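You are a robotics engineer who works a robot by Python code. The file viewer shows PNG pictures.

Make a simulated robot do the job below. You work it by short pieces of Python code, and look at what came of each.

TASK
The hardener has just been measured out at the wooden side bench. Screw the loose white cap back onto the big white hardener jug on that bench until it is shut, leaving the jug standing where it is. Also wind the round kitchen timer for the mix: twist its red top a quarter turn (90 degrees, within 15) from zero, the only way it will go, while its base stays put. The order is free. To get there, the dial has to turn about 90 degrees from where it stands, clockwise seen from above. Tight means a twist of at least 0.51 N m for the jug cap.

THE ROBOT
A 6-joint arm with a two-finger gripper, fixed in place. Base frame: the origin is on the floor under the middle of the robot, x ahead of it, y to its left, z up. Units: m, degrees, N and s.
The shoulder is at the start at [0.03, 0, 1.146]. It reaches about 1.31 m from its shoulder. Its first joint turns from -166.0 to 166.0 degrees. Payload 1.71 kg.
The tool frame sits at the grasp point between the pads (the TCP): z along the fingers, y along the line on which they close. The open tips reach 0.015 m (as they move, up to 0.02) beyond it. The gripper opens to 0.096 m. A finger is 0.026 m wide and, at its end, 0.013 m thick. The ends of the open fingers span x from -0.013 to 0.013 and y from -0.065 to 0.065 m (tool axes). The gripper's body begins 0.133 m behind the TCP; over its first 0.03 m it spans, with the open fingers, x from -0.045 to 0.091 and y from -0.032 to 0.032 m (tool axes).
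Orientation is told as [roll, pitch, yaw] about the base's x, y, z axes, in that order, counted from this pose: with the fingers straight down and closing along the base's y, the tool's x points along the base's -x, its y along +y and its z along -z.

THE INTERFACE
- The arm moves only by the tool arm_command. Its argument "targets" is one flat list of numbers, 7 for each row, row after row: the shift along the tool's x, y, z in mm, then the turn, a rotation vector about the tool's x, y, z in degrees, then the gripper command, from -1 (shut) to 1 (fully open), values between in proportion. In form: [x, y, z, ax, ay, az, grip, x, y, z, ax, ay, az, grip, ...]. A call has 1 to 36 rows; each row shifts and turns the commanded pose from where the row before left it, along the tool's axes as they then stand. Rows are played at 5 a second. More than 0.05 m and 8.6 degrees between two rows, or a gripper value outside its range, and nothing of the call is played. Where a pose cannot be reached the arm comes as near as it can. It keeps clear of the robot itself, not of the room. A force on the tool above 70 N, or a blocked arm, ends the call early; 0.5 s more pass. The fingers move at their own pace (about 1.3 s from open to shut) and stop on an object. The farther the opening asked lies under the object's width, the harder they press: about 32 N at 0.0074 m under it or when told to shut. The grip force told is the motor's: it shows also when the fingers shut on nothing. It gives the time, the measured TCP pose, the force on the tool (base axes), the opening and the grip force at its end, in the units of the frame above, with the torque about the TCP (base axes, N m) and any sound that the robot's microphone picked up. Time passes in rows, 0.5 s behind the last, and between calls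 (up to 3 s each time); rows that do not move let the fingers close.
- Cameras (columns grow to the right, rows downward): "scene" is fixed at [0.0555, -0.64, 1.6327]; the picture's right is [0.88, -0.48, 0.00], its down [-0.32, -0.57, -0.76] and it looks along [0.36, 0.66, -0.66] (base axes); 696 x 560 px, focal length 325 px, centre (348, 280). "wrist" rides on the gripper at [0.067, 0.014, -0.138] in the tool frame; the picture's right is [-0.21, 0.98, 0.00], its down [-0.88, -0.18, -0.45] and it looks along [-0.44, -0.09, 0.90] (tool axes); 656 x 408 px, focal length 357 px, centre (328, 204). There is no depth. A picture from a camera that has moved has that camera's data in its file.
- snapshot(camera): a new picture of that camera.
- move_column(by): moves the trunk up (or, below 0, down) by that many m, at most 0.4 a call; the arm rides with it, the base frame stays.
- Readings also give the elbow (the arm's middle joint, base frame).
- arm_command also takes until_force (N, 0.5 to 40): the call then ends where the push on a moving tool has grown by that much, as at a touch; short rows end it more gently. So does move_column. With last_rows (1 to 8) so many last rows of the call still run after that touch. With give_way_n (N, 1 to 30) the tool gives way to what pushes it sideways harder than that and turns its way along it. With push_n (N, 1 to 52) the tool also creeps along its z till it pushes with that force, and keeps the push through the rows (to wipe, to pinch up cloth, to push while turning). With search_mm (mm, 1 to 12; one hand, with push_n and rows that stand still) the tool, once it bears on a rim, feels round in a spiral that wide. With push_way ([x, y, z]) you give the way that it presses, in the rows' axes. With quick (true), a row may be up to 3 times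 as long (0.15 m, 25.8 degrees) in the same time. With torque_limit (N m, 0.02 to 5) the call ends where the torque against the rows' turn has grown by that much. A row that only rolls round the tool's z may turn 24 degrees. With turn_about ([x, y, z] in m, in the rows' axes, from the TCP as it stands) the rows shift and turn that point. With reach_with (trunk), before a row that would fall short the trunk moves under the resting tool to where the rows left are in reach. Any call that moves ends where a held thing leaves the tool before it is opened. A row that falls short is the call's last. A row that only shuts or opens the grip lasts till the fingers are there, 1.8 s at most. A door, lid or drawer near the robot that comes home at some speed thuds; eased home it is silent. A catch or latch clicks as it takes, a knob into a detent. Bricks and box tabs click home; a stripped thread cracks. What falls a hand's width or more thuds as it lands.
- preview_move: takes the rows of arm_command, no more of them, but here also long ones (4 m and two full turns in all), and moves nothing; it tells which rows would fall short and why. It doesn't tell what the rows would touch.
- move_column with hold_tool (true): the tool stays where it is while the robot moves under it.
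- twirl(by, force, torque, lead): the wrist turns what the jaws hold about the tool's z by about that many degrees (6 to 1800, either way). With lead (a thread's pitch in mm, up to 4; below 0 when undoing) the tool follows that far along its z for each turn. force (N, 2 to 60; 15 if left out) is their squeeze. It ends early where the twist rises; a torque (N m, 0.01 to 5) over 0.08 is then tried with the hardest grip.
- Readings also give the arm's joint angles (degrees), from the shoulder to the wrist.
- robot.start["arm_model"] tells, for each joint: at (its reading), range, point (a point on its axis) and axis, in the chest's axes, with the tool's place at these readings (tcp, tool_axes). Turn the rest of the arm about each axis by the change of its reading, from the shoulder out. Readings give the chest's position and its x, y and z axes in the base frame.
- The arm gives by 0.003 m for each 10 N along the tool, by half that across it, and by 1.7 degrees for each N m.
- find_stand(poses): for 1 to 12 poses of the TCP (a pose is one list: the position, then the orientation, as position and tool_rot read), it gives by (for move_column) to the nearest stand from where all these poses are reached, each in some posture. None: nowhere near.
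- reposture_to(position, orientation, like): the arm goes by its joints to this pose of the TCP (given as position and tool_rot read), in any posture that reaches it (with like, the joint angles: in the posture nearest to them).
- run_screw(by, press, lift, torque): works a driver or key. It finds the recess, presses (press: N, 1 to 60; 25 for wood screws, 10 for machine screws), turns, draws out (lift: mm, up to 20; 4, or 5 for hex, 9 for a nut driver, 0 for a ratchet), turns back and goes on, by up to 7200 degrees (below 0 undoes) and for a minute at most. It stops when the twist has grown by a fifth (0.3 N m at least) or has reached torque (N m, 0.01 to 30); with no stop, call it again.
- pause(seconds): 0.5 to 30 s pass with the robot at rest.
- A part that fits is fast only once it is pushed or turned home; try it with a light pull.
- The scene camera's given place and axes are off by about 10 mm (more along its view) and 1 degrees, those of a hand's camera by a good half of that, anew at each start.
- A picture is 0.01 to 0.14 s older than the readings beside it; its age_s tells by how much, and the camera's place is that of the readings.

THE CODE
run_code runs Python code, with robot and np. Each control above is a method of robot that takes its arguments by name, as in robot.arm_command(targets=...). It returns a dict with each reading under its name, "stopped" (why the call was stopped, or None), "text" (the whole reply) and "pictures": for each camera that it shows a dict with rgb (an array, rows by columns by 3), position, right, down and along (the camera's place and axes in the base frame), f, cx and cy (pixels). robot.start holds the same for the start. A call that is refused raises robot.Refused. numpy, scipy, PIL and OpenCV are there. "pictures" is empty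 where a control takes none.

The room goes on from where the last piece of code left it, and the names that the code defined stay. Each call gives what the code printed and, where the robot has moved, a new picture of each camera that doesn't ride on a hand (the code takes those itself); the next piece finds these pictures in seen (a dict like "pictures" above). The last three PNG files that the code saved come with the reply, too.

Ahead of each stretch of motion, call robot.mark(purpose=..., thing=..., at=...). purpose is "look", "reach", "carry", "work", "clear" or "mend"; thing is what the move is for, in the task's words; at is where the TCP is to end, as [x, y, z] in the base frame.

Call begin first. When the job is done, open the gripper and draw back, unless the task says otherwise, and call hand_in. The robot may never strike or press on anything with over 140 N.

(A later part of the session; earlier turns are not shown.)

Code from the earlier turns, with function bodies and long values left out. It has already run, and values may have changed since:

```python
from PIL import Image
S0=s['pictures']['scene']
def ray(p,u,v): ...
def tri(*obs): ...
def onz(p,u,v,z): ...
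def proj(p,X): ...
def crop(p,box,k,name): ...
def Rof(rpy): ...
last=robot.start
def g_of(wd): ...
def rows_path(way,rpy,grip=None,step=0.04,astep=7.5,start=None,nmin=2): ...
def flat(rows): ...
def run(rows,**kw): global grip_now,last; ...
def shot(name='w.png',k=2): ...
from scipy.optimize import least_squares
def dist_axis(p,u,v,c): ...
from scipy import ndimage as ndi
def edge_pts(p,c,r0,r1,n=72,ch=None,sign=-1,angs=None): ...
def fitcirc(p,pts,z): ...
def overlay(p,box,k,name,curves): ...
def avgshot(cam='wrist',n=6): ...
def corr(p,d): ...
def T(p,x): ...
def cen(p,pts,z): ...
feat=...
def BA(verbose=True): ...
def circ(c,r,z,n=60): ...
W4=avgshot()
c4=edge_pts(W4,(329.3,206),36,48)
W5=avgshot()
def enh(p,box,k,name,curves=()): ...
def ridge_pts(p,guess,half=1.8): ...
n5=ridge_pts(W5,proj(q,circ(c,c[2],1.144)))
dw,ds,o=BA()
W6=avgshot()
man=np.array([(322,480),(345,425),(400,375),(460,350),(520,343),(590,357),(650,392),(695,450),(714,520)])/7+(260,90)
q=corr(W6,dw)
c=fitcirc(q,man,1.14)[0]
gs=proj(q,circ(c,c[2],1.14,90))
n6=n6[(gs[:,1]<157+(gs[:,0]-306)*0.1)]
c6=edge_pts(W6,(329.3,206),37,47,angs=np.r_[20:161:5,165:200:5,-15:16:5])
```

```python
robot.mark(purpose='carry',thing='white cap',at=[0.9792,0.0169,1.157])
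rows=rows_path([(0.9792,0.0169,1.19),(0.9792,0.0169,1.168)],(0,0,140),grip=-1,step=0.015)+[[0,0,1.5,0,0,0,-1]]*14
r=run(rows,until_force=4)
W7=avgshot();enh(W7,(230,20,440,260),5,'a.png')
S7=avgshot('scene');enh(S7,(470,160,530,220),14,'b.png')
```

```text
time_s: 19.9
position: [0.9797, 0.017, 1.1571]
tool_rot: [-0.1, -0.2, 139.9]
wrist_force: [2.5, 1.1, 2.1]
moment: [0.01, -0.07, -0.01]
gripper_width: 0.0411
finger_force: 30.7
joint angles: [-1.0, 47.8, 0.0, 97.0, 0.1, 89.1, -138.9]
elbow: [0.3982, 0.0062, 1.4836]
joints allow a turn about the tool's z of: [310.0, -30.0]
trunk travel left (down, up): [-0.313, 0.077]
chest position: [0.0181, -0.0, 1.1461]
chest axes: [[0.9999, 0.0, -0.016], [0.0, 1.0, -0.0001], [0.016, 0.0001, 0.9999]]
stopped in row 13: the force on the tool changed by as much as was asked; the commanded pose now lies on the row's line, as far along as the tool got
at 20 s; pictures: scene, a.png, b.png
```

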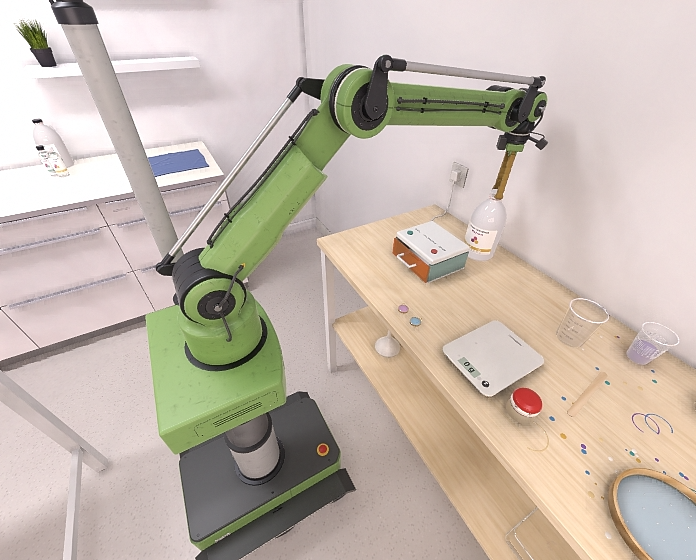

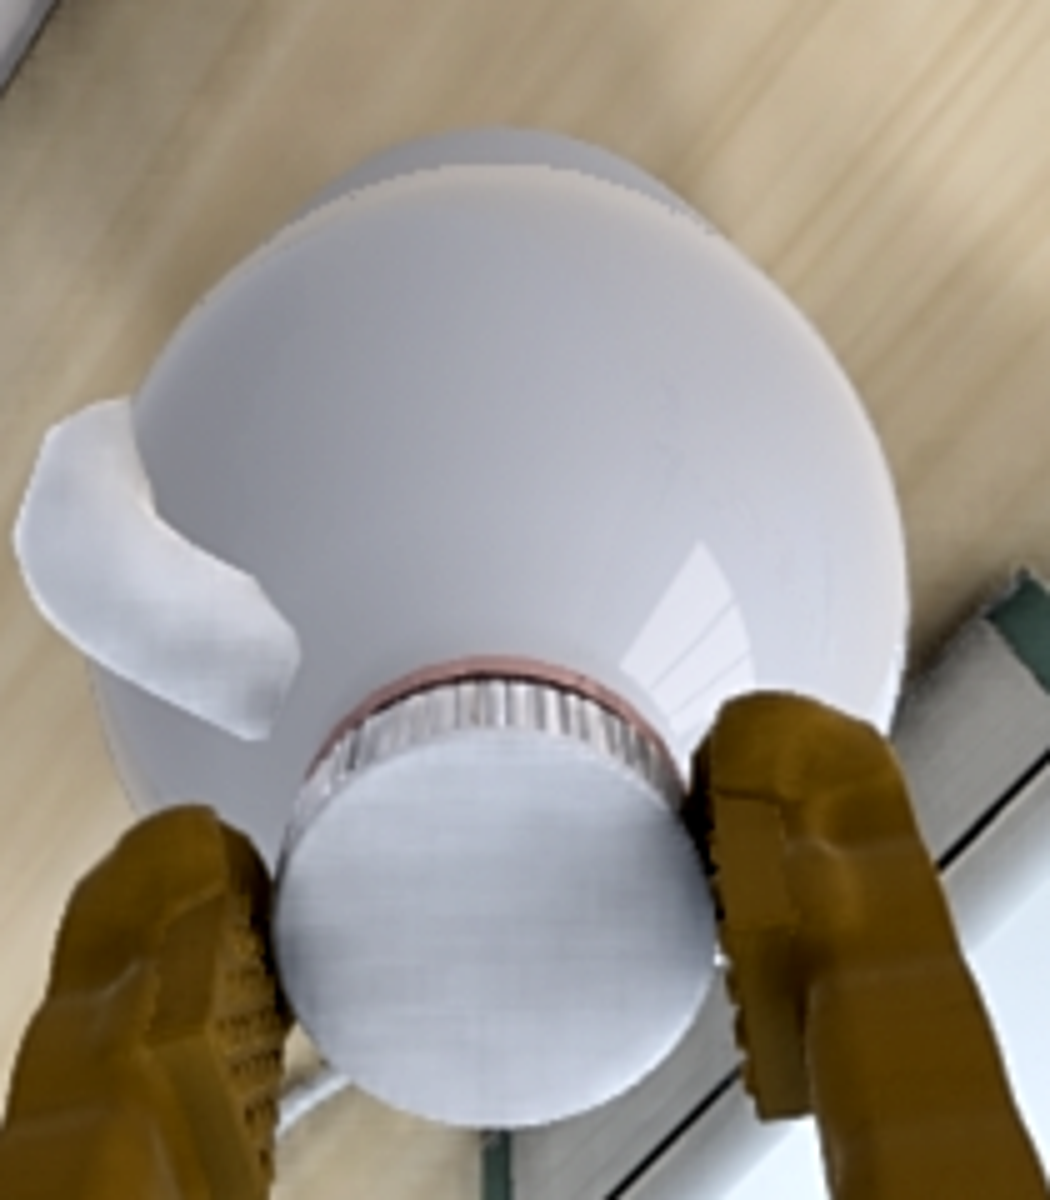

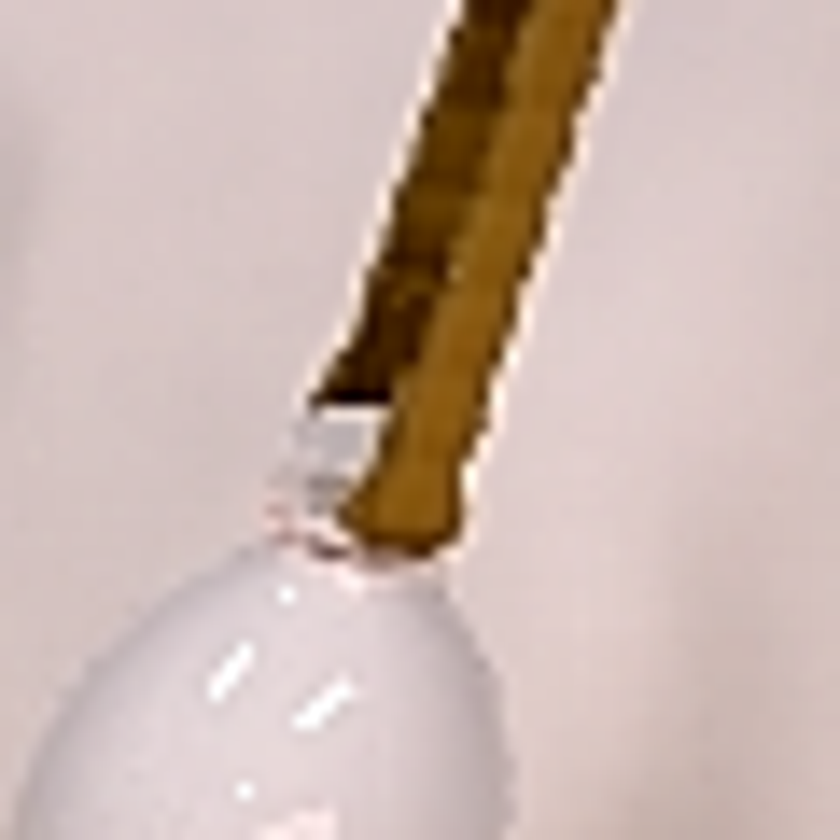

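```python
robot.mark(purpose='work',thing='white cap on the hardener jug',at=[0.980,0.017,1.154])
r=run([[0,0,0,0,0,0,-1]]*2+[[0,0,0,0,0,12,-1]]*10,push_n=8,torque_limit=0.3,turn_about=[0.0008,0,0])
W8=avgshot();crop(W8,(0,0,656,408),2,'w.png')
S8=avgshot('scene');enh(S8,(455,170,535,270),9,'b.png')
```

```text
time_s: 22.8
position: [0.9795, 0.0159, 1.1562]
tool_rot: [0.4, 0.5, 20.0]
wrist_force: [-4.1, 1.1, 7.5]
moment: [0.03, 0.08, 0.05]
gripper_width: 0.0411
finger_force: 31.1
joint angles: [-0.9, 48.3, 0.0, 96.8, 0.2, 89.8, -19.0]
elbow: [0.4018, 0.0057, 1.4772]
joints allow a turn about the tool's z of: [190.0, -150.0]
trunk travel left (down, up): [-0.313, 0.077]
chest position: [0.018, 0.0002, 1.1471]
chest axes: [[0.9999, 0.0, -0.0153], [0.0, 1.0, -0.0001], [0.0153, 0.0001, 0.9999]]
at 23 s; pictures: scene, w.png, b.png
```

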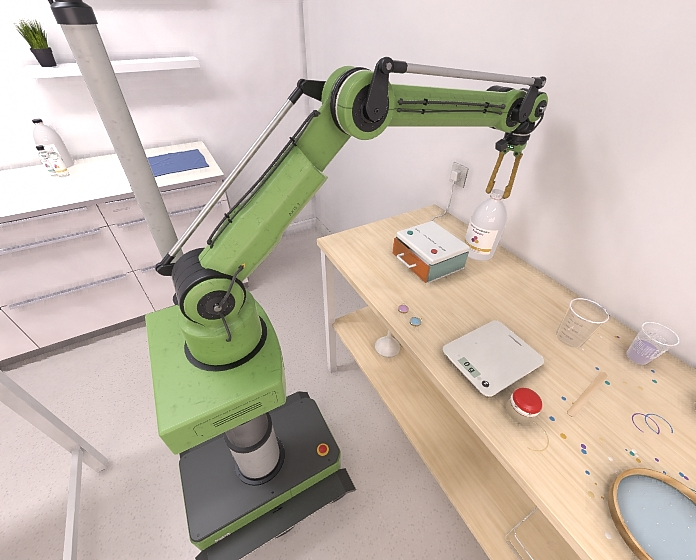

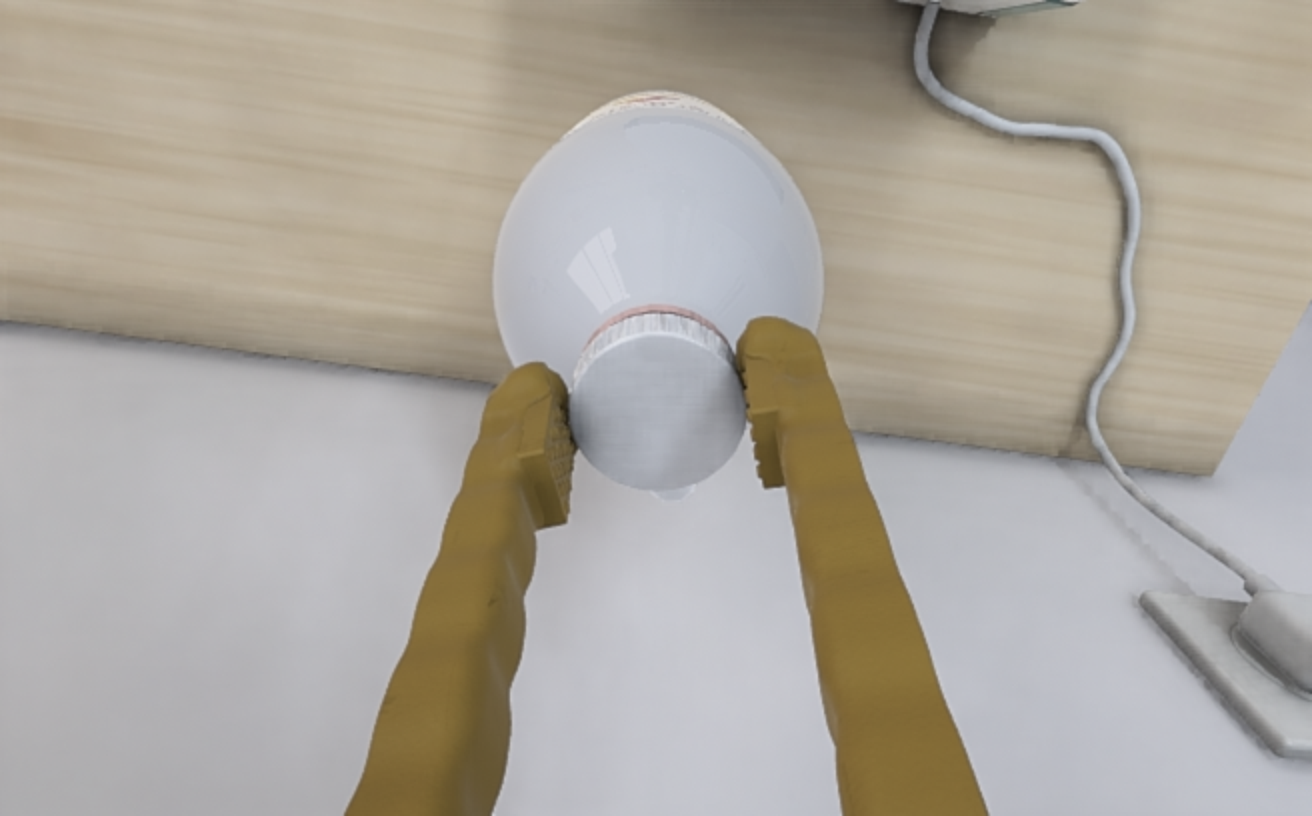

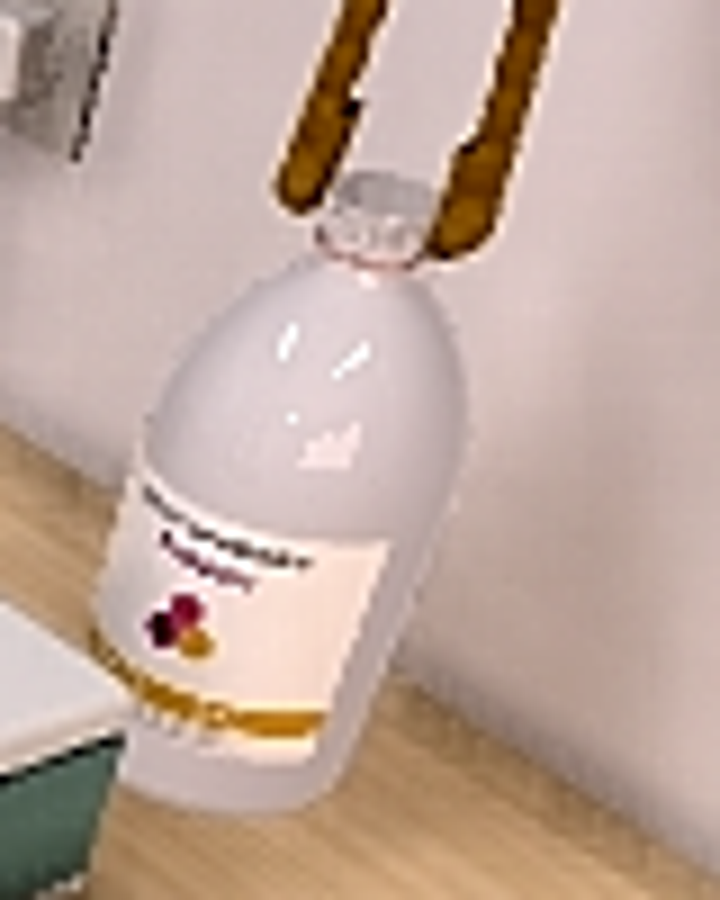

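```python
r=run([[1.0,0.5,0,0,0,4,-1]]+[[0,0,0,0,0,12,-1]]*13,push_n=10,torque_limit=0.25)
W9=avgshot();crop(W9,(0,0,656,408),2,'w.png')
S9=avgshot('scene');enh(S9,(455,170,535,270),9,'b.png')
```

```text
time_s: 26.1
position: [0.9805, 0.019, 1.1547]
tool_rot: [-0.4, -0.2, -139.7]
wrist_force: [1.5, 5.2, 9.4]
moment: [0.0, 0.01, 0.04]
gripper_width: 0.0411
finger_force: 30.8
joint angles: [-1.0, 48.2, 0.0, 97.1, 0.2, 89.5, 140.7]
elbow: [0.4015, 0.0071, 1.4795]
joints allow a turn about the tool's z of: [30.0, -310.0]
trunk travel left (down, up): [-0.313, 0.077]
chest position: [0.0182, 0.0005, 1.1472]
chest axes: [[0.9999, 0.0, -0.0155], [0.0, 1.0, -0.0004], [0.0155, 0.0004, 0.9999]]
at 26 s; pictures: scene, w.png, b.png
```

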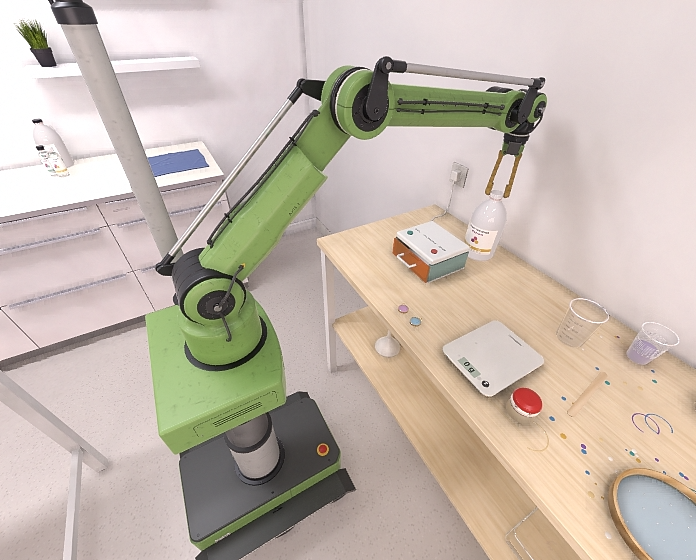

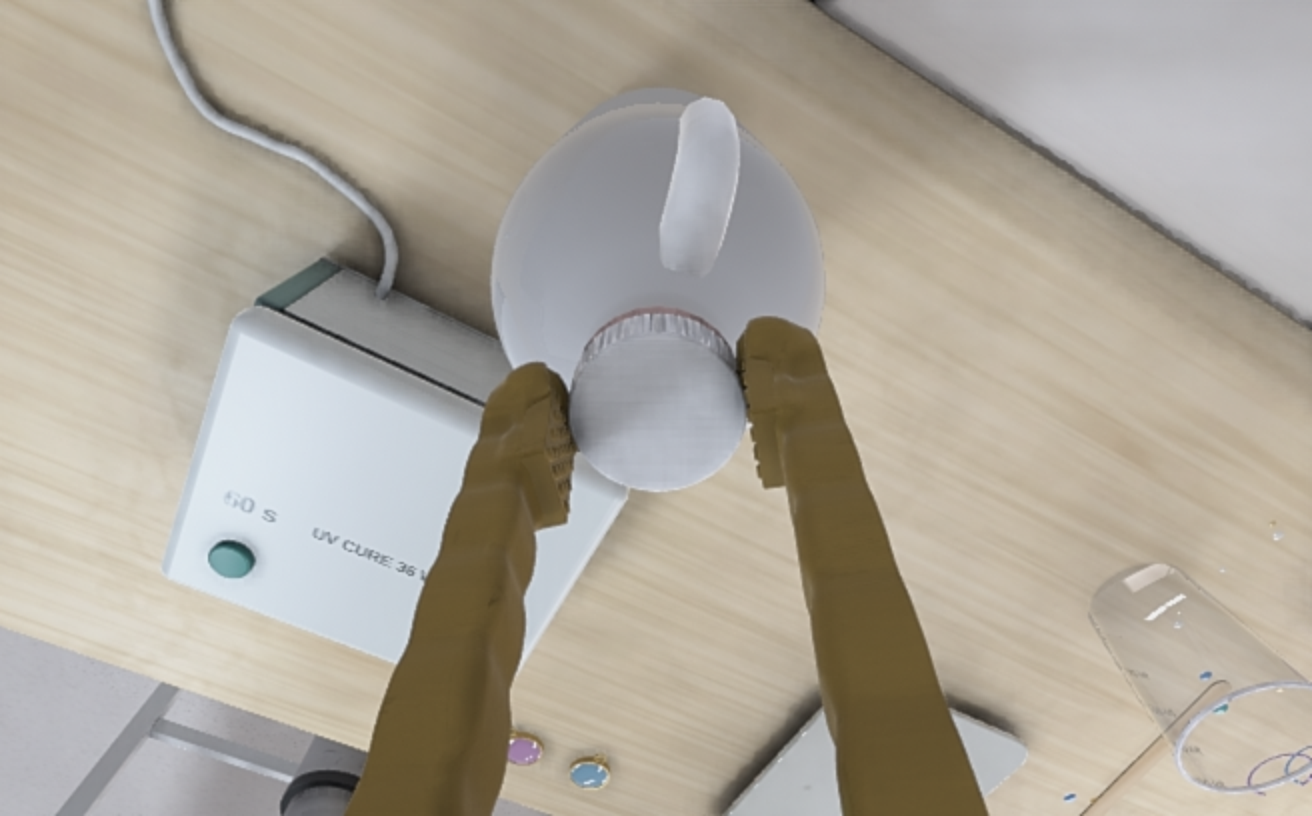

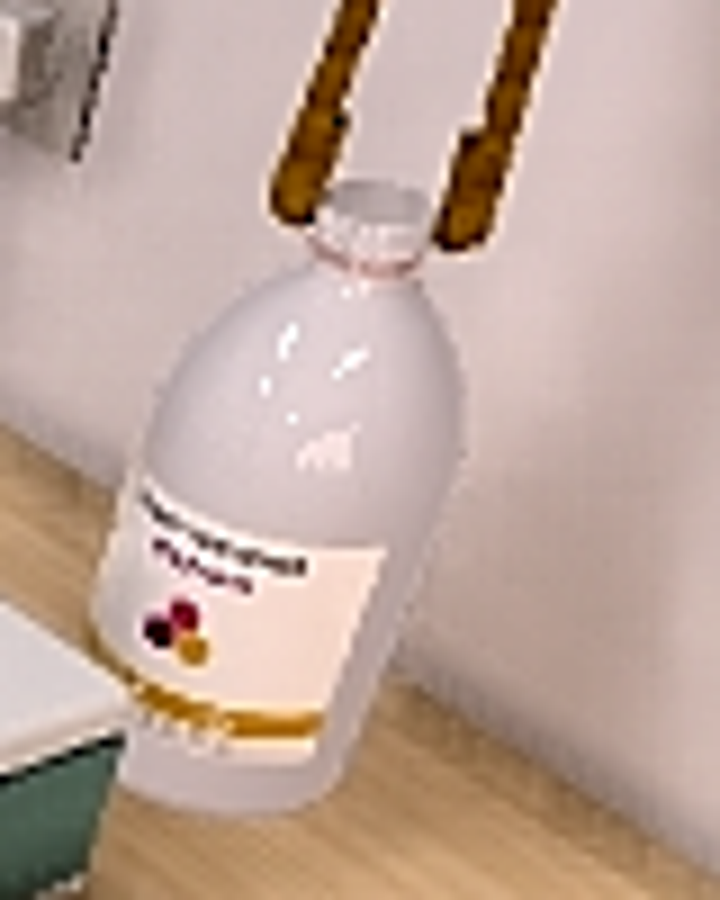

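```python
q=corr(W5,dw)
ringin=np.array([(640,405),(730,383),(830,405),(920,465),(985,555),(1008,650),(1000,740)])/10+(155,90)
for z in (1.133,1.131,1.129,1.127,1.125):
    Q=np.array([onz(q,u,v,z)[:2] for u,v in ringin]);print(z,np.linalg.norm(Q-(0.9808,0.0166),axis=1).round(4))
print('handle now',onz(corr(W9,dw),342.5,136.5,1.1124)-(0.9808,0.0166,0))
```

```text
1.133 [0.0183 0.0193 0.0194 0.0192 0.0187 0.018  0.0177]
1.131 [0.018  0.0187 0.0187 0.0184 0.018  0.0175 0.0175]
1.129 [0.0177 0.0182 0.0181 0.0177 0.0174 0.0171 0.0173]
1.127 [0.0174 0.0177 0.0174 0.017  0.0168 0.0167 0.0172]
1.125 [0.0172 0.0172 0.0167 0.0162 0.0161 0.0163 0.0172]
handle now [0.02509142 0.00787806 1.1124    ]
at 26 s; pictures: none, as the robot has not moved
```

```python
robot.mark(purpose='work',thing='white cap on the hardener jug',at=[0.980,0.0175,1.154])
g=g_of(0.062)
rows=[[0.5,0.4,-2.8,0,0,0,-1],[0,0,0,0,0,0,g]]+[[0,0,0,0,0,-a,g] for a in [10,22]+[24]*9+[22,10]]
r=run(rows)
W10=avgshot();enh(W10,(230,20,440,260),5,'a.png')
```

```text
time_s: 30.4
position: [0.98, 0.0149, 1.1545]
tool_rot: [0.4, -0.2, 140.1]
wrist_force: [-0.9, -0.9, -0.1]
moment: [-0.02, 0.01, 0.0]
gripper_width: 0.0616
finger_force: 0.1
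joint angles: [-1.0, 48.3, 0.0, 97.1, -0.1, 89.6, -139.0]
elbow: [0.4044, 0.0071, 1.479]
joints allow a turn about the tool's z of: [310.0, -30.0]
trunk travel left (down, up): [-0.313, 0.077]
chest position: [0.0185, 0.0001, 1.1471]
chest axes: [[0.9999, 0.0, -0.0158], [0.0, 1.0, 0.0], [0.0158, 0.0, 0.9999]]
at 30 s; pictures: scene, a.png
```

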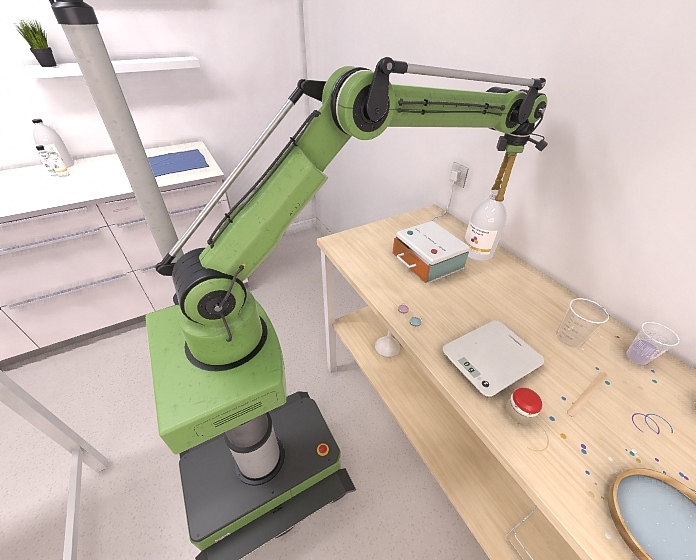

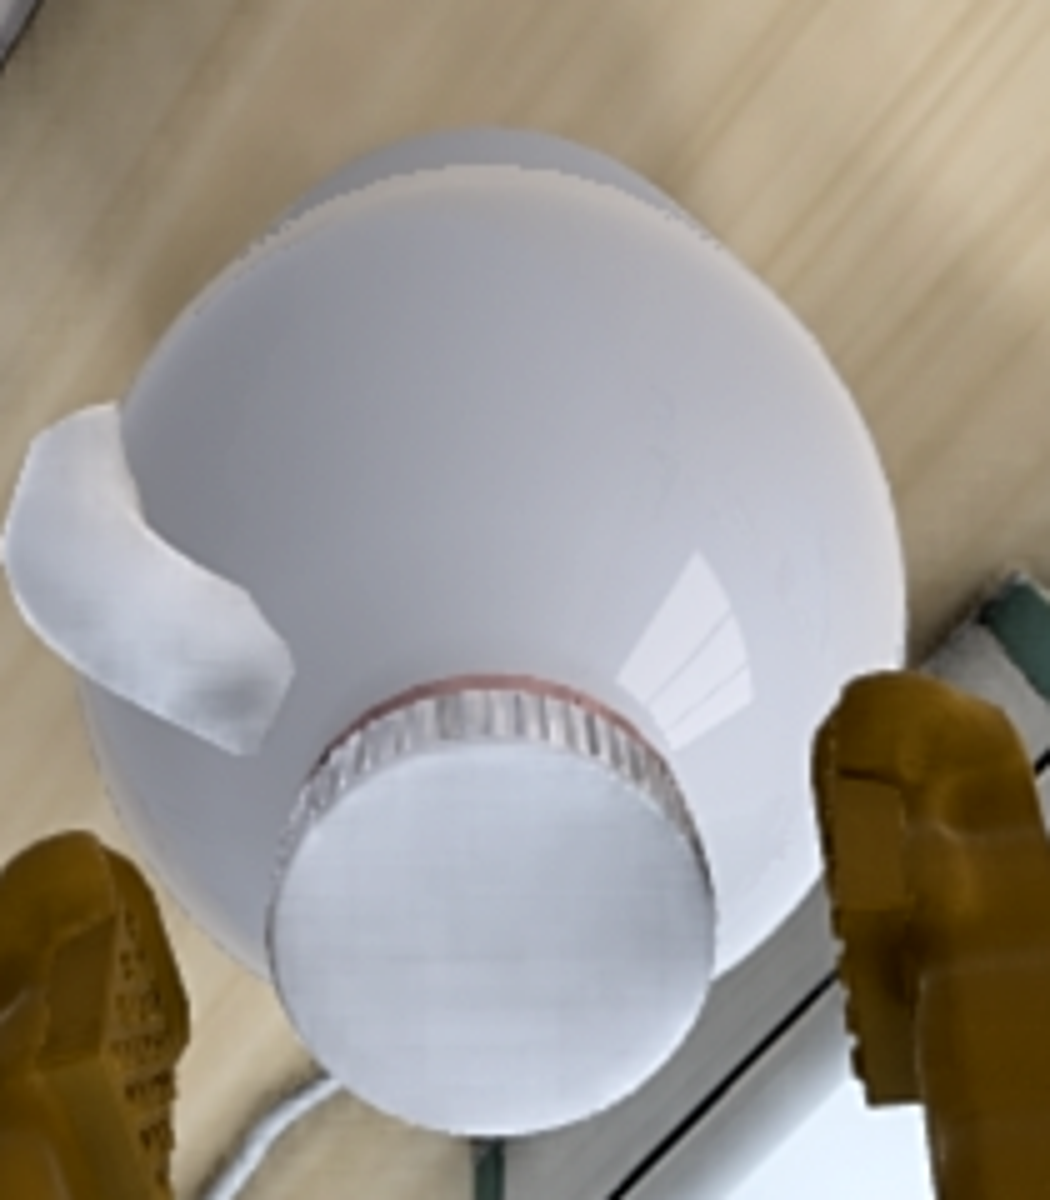

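```python
r=run([[-0.8,-0.8,1.0,0,0,0,g_of(0.052)],[0,0,0,0,0,0,-1]])
r=run([[0,0,0,0,0,0,-1]]+[[0,0,0,0,0,8,-1]]*35,push_n=18,torque_limit=0.25)
W11=avgshot();crop(W11,(0,0,656,408),2,'w.png')
S11=avgshot('scene');enh(S11,(455,170,535,270),9,'b.png')
```

```text
time_s: 31.5
position: [0.9796, 0.017, 1.1532]
tool_rot: [0.3, 0.0, 140.0]
wrist_force: [1.3, -2.9, 1.7]
moment: [-0.02, -0.03, 0.03]
gripper_width: 0.0407
finger_force: 31.2
joint angles: [-1.1, 48.1, 0.0, 97.3, -0.3, 89.4, -138.9]
elbow: [0.4013, 0.0063, 1.4823]
joints allow a turn about the tool's z of: [310.0, -30.0]
trunk travel left (down, up): [-0.313, 0.077]
chest position: [0.0178, 0.0005, 1.1458]
chest axes: [[0.9999, 0.0, -0.0158], [0.0, 1.0, 0.0001], [0.0158, -0.0001, 0.9999]]
time_s: 34.1
position: [0.9778, 0.0169, 1.1522]
tool_rot: [0.4, 0.0, 77.3]
wrist_force: [-0.8, -0.1, 4.5]
moment: [0.01, -0.04, -0.13]
gripper_width: 0.0407
finger_force: 30.4
joint angles: [-1.0, 47.9, 0.0, 97.6, 0.1, 89.5, -76.4]
elbow: [0.4015, 0.0064, 1.4829]
joints allow a turn about the tool's z of: [240.0, -90.0]
trunk travel left (down, up): [-0.313, 0.077]
chest position: [0.0176, 0.0006, 1.1456]
chest axes: [[0.9999, 0.0, -0.0157], [0.0, 1.0, 0.0], [0.0157, 0.0, 0.9999]]
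stopped in row 11: the torque grew by the amount asked; the commanded pose is now the measured one
at 34 s; pictures: scene, w.png, b.png
```

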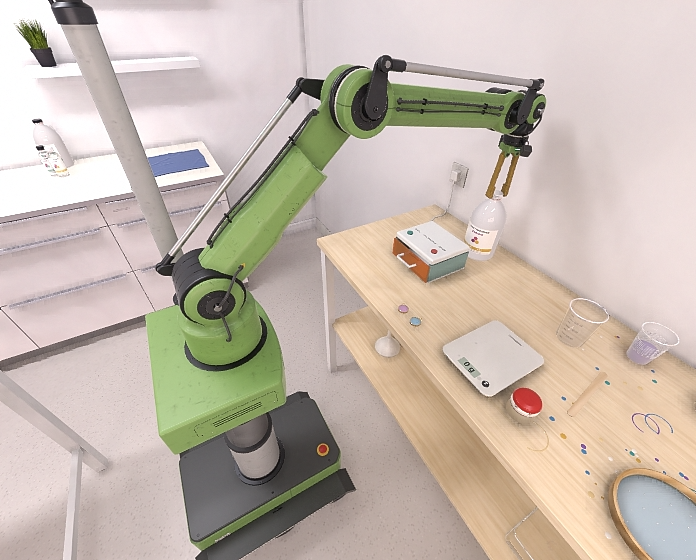

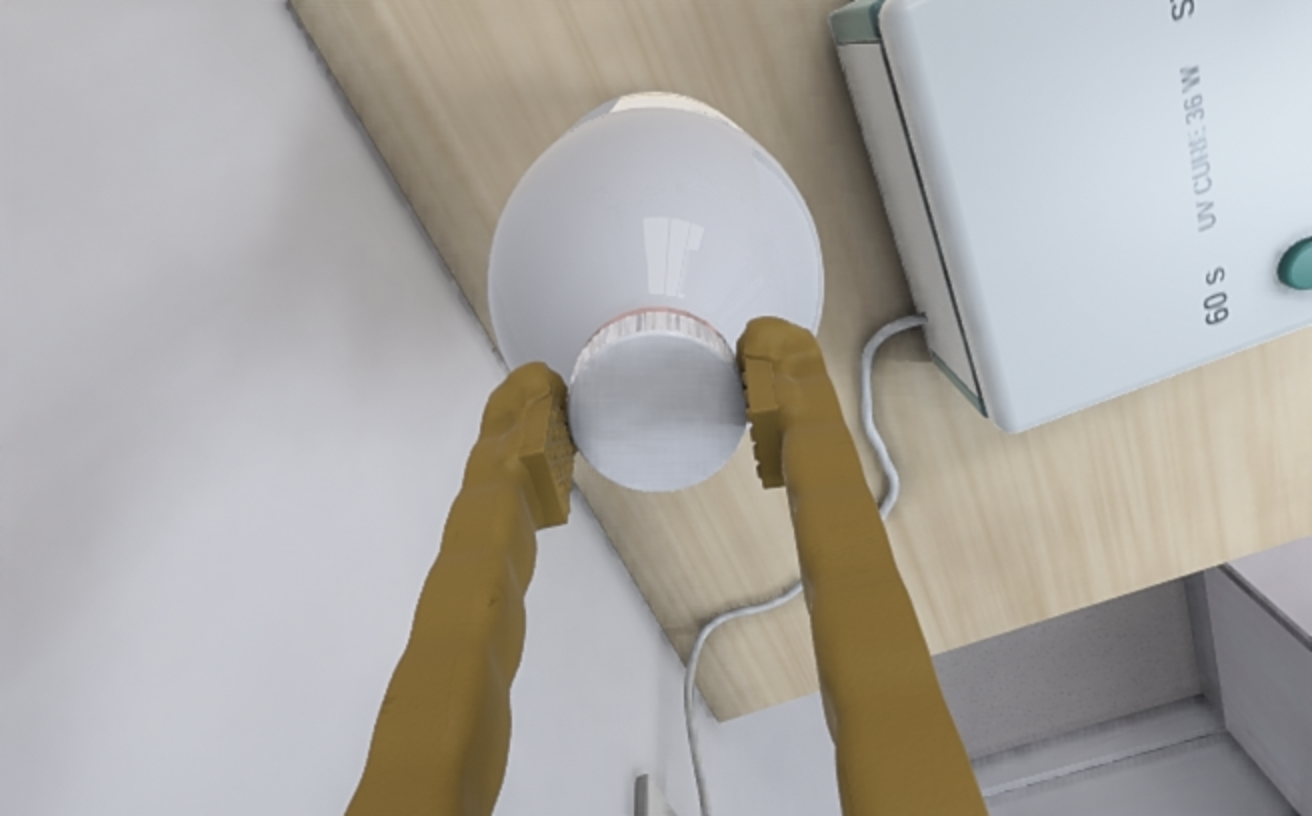

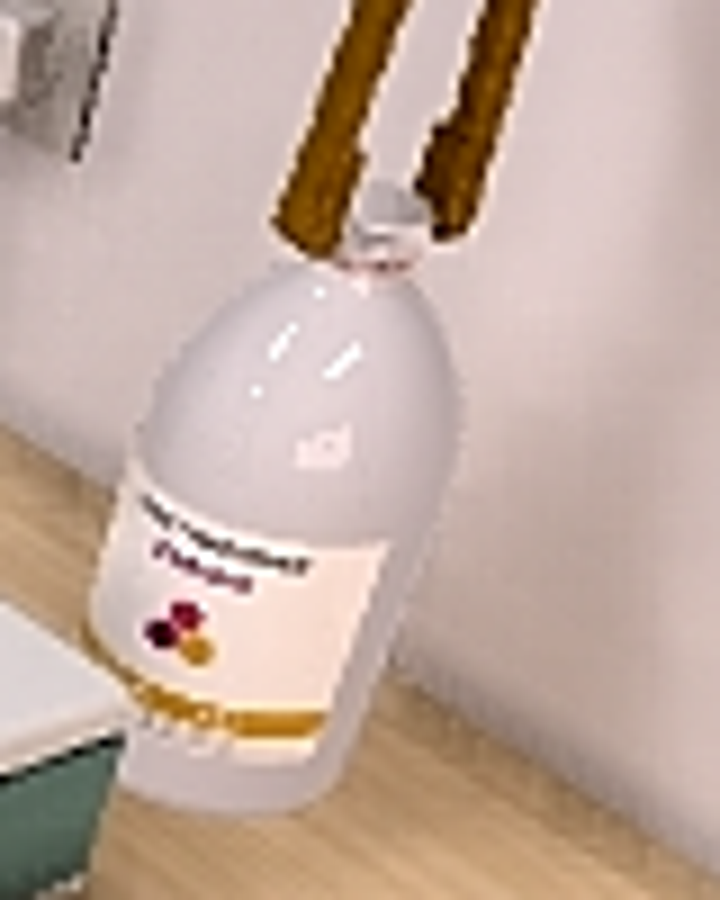

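```python
r=run([[0,0,0,0,0,0,-1]]*3+[[0,0,0,0,0,1.5,-1]]*4,push_n=22,torque_limit=0.8)
W12=avgshot();crop(W12,(0,0,656,408),2,'w.png')
```

```text
time_s: 36.1
position: [0.976, 0.0169, 1.1528]
tool_rot: [0.2, -0.2, 73.0]
wrist_force: [1.2, -1.4, 22.2]
moment: [0.03, -0.05, 0.52]
gripper_width: 0.0407
finger_force: 30.9
joint angles: [-1.0, 47.8, 0.0, 97.9, 0.2, 89.3, -72.0]
elbow: [0.3986, 0.0058, 1.4813]
joints allow a turn about the tool's z of: [240.0, -100.0]
trunk travel left (down, up): [-0.313, 0.077]
chest position: [0.0159, 0.0004, 1.1445]
chest axes: [[0.9999, 0.0, -0.0147], [0.0, 1.0, 0.0001], [0.0147, -0.0001, 0.9999]]
at 36 s; pictures: scene, w.png
```

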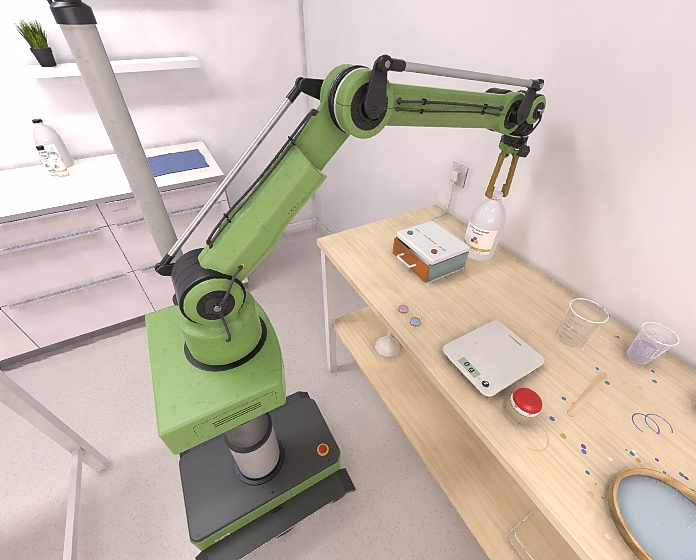

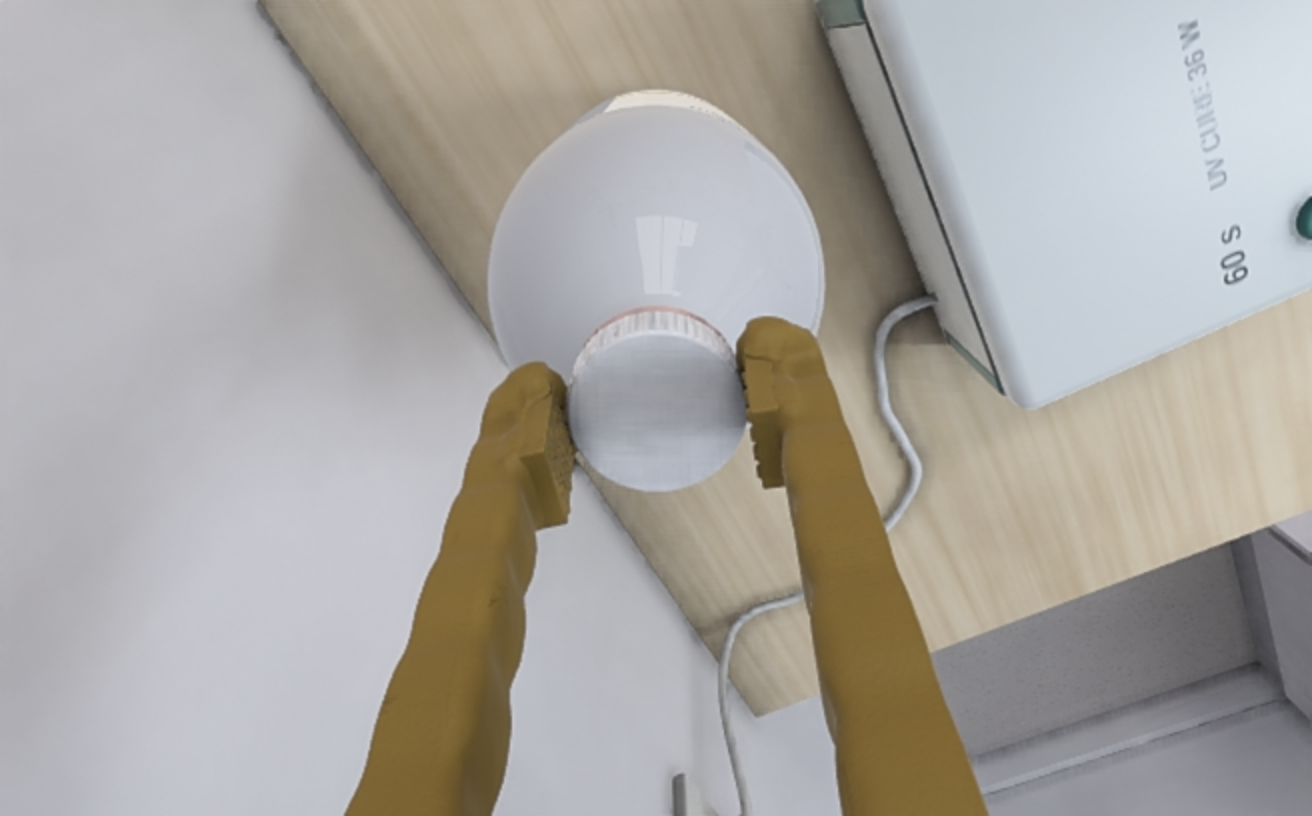

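```python
r=run([[-0.1,-0.4,0,0,0,1.0,-1]]*4,push_n=22,torque_limit=0.3)
W13=avgshot();crop(W13,(0,0,656,408),2,'w.png')
S13=avgshot('scene');enh(S13,(455,170,535,270),9,'b.png')
```

```text
time_s: 37.3
position: [0.9767, 0.0184, 1.1514]
tool_rot: [0.5, 0.1, 68.4]
wrist_force: [-5.4, 1.5, 21.4]
moment: [0.01, 0.03, 0.27]
gripper_width: 0.0407
finger_force: 30.4
joint angles: [-1.0, 48.3, 0.0, 97.6, 0.2, 89.7, -67.3]
elbow: [0.3997, 0.0094, 1.4798]
joints allow a turn about the tool's z of: [230.0, -100.0]
trunk travel left (down, up): [-0.313, 0.077]
chest position: [0.0154, 0.0005, 1.1445]
chest axes: [[0.9999, 0.0, -0.0143], [0.0, 1.0, -0.0001], [0.0143, 0.0001, 0.9999]]
at 37 s; pictures: scene, w.png, b.png
```

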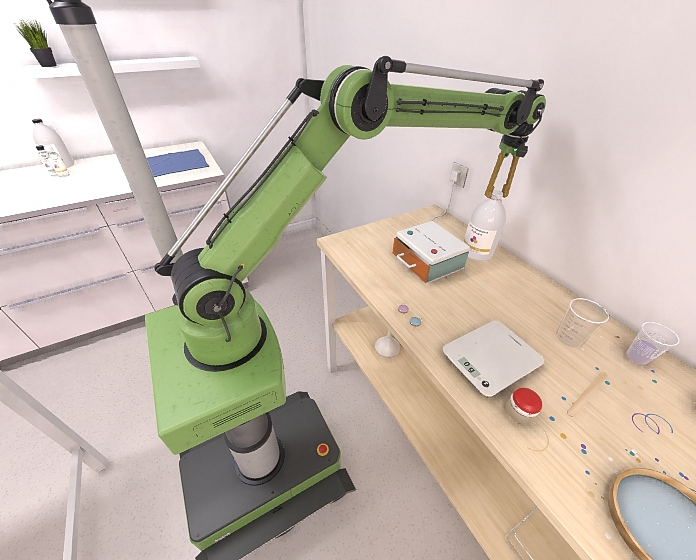

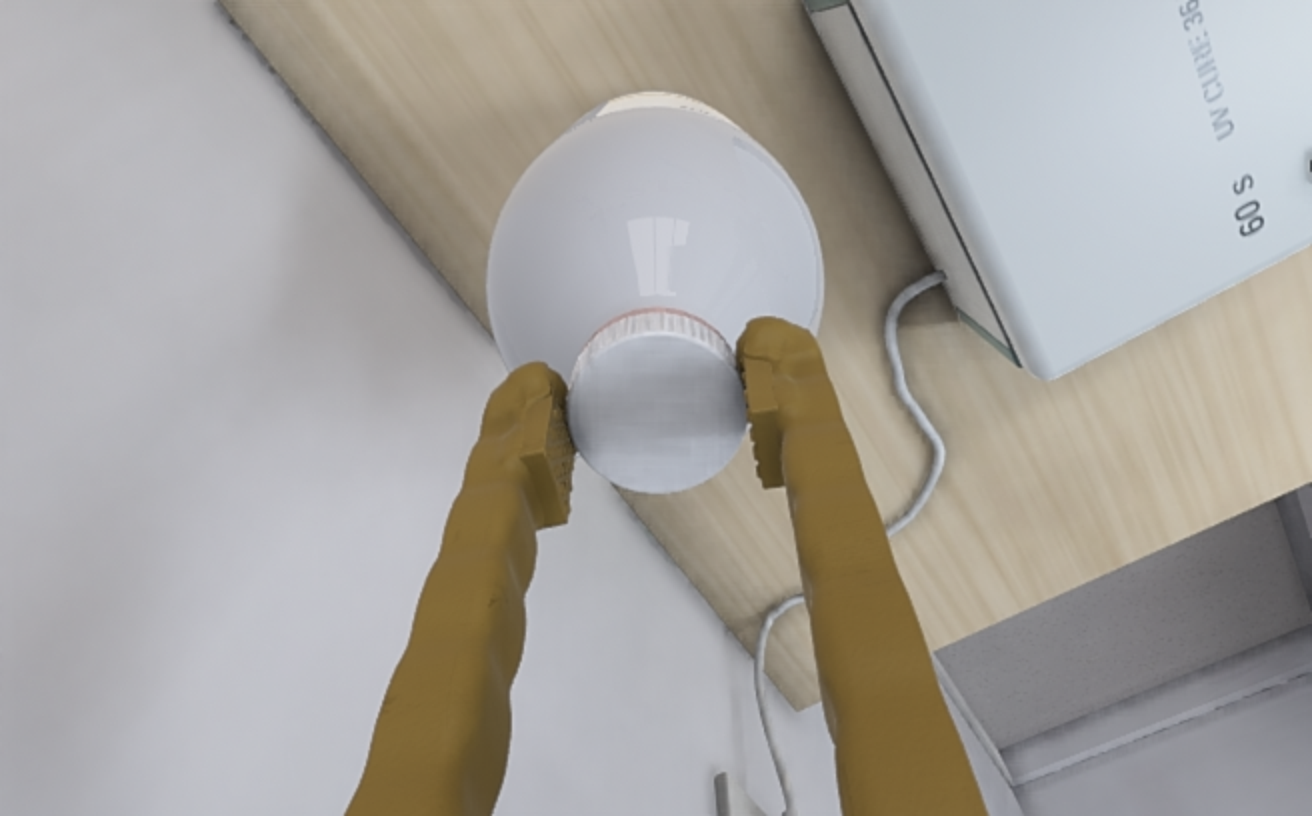

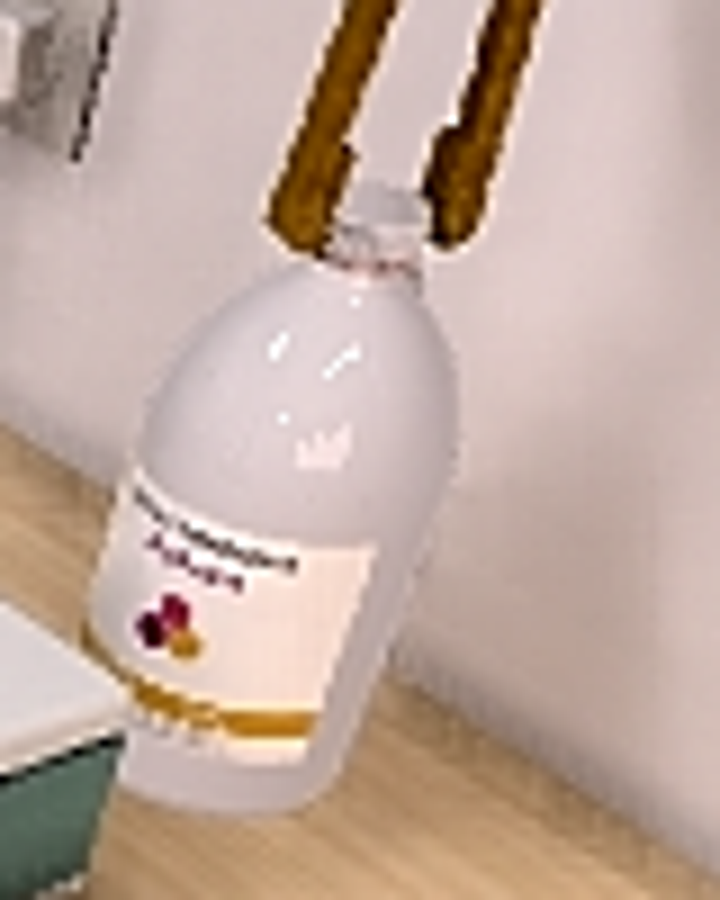

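```python
def stack(ps,box,k,name,horiz=False):
    ims=[]
    for p in ps:
        a=p['rgb'][box[1]:box[3],box[0]:box[2]].astype(float);lo,hi=np.percentile(a,8),np.percentile(a,99.8)
        im=Image.fromarray(np.clip((a-lo)/(hi-lo)*255,0,255).astype(np.uint8));ims.append(np.array(im.resize((im.width*k,im.height*k),Image.BICUBIC)))
    Image.fromarray(np.concatenate(ims,1 if horiz else 0)).save(name)
stack([W11,W12,W13],(280,148,380,185),10,'a.png')
stack([W11,W12,W13],(275,40,385,72),10,'b.png')
stack([S0,S9,S11,S13],(458,205,510,265),7,'c.png',True)
```

```text
at 37 s; pictures: a.png, b.png, c.png
```

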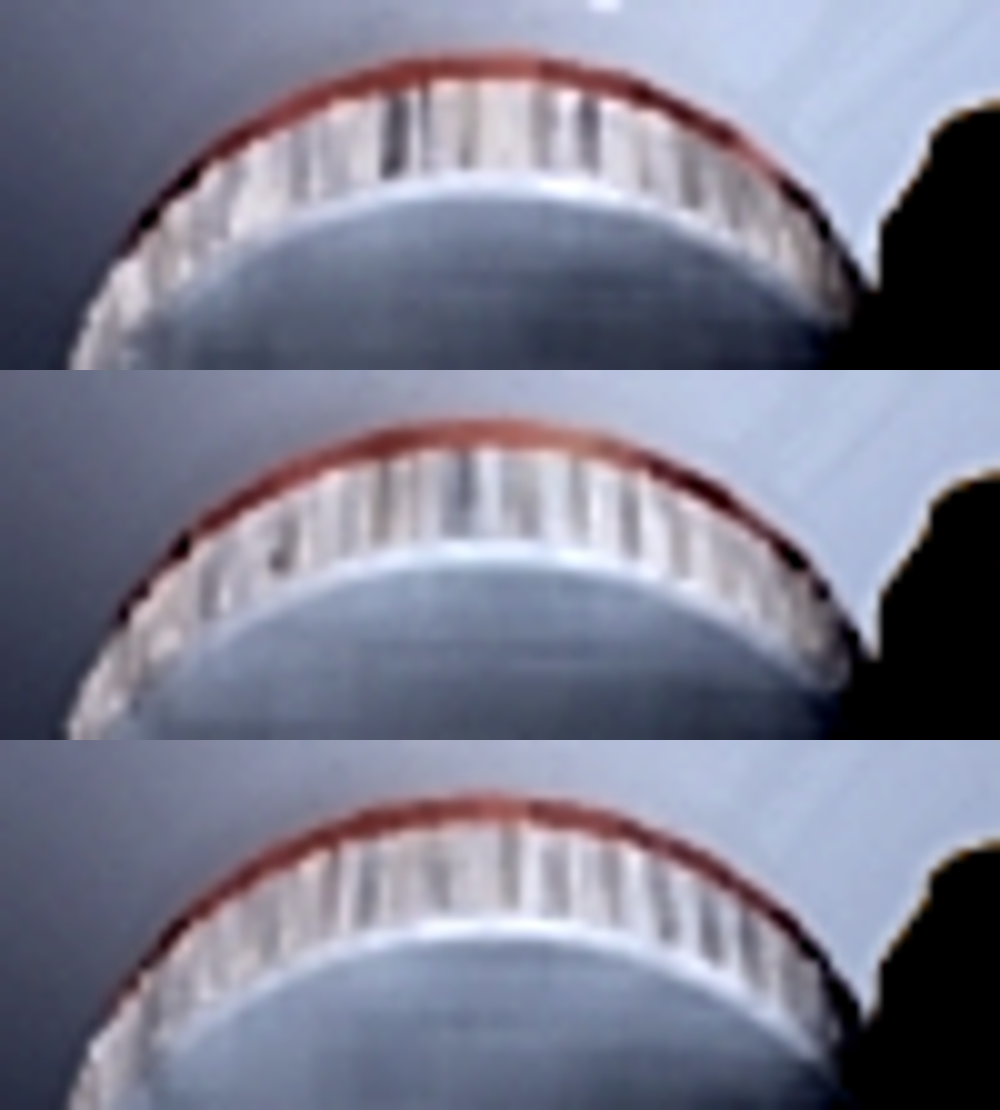

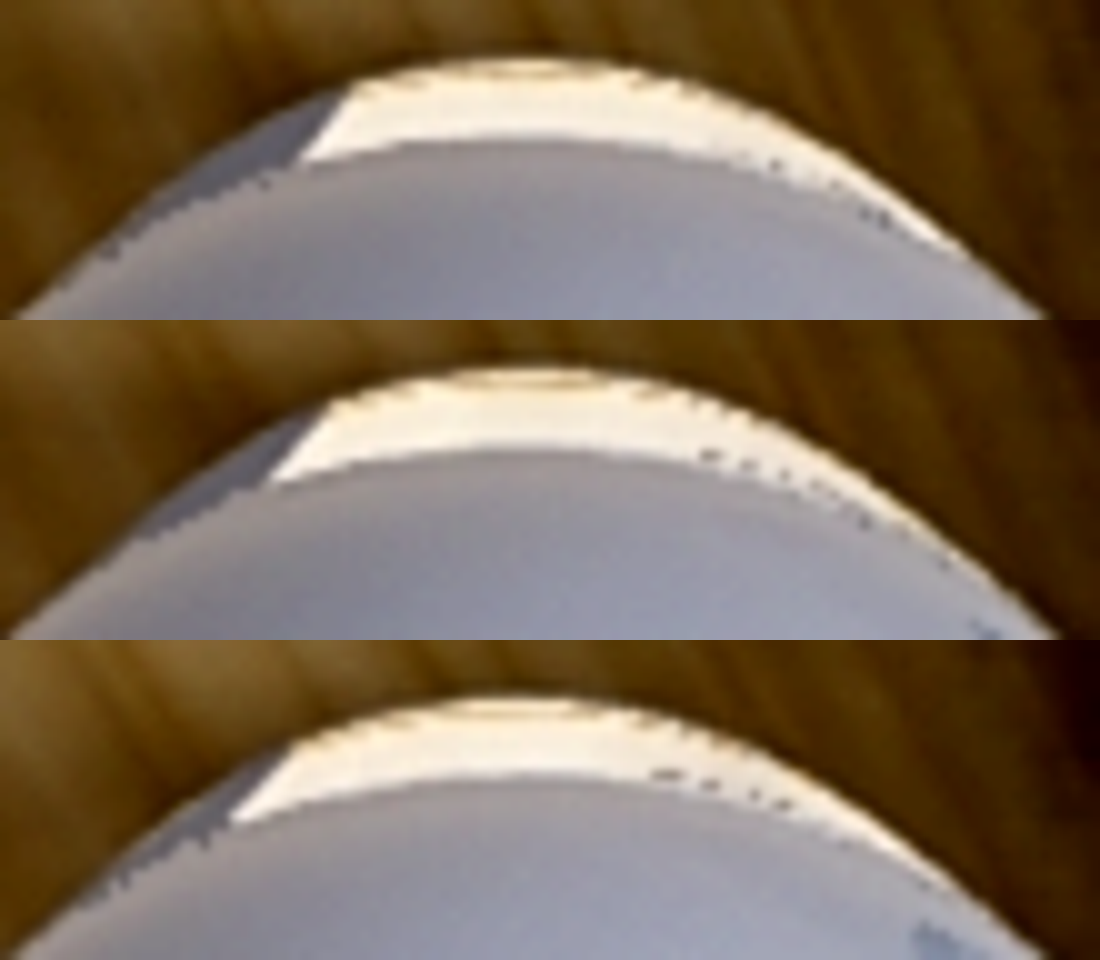

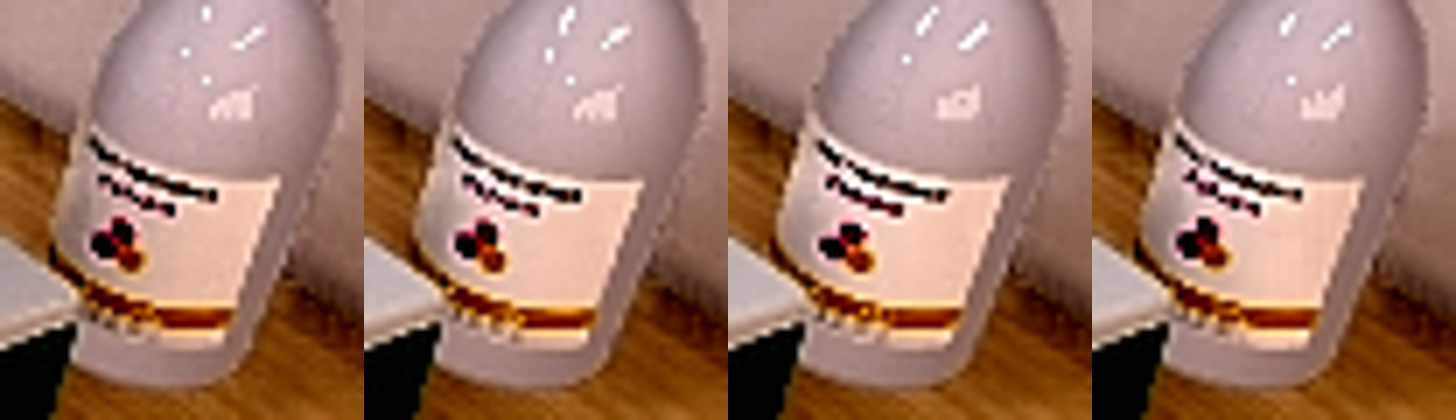

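```python
def prof(p,u0,u1,v0,v1):
    g=p['rgb'].astype(float);g=g[...,2]-g[...,0]
    return g[v0:v1,u0:u1].mean(1)
for n,p in [('W4',W4),('W7',W7),('W9',W9),('W11',W11),('W12',W12),('W13',W13)]:
    far=edge_pts(p,(329,206),36,44,angs=np.arange(60,121,3),ch=lambda im:im[...,2]-im[...,0])
    near=edge_pts(p,(329,206),46,52,angs=np.arange(-110,-69,2),ch=lambda im:im[...,1])
    print(n,far[:,1].mean().round(2),near[:,1].mean().round(2))
# label corner angle in the room
for n,p,u,v in [('W11',W11,305,56),('W12',W12,302,56.6),('W13',W13,298,58.3)]:
    q=corr(p,dw);X=onz(q,u,v,1.02);c=np.array(p['pose'][0][:2])*0.5+0.5*np.array([0.980,0.017]);d=X[:2]-c
    print(n,np.linalg.norm(d).round(4),np.degrees(np.arctan2(d[1],d[0])).round(1))
stack([W11,W12,W13],(285,165,375,250),5,'a.png',True)
```

```text
W4 244.17 157.55
W7 244.04 157.55
W9 244.11 157.86
W11 244.49 157.21
W12 244.36 156.94
W13 245.2 157.44
W11 0.0585 -101.0
W12 0.0576 -102.8
W13 0.0576 -104.2
at 37 s; pictures: a.png
```

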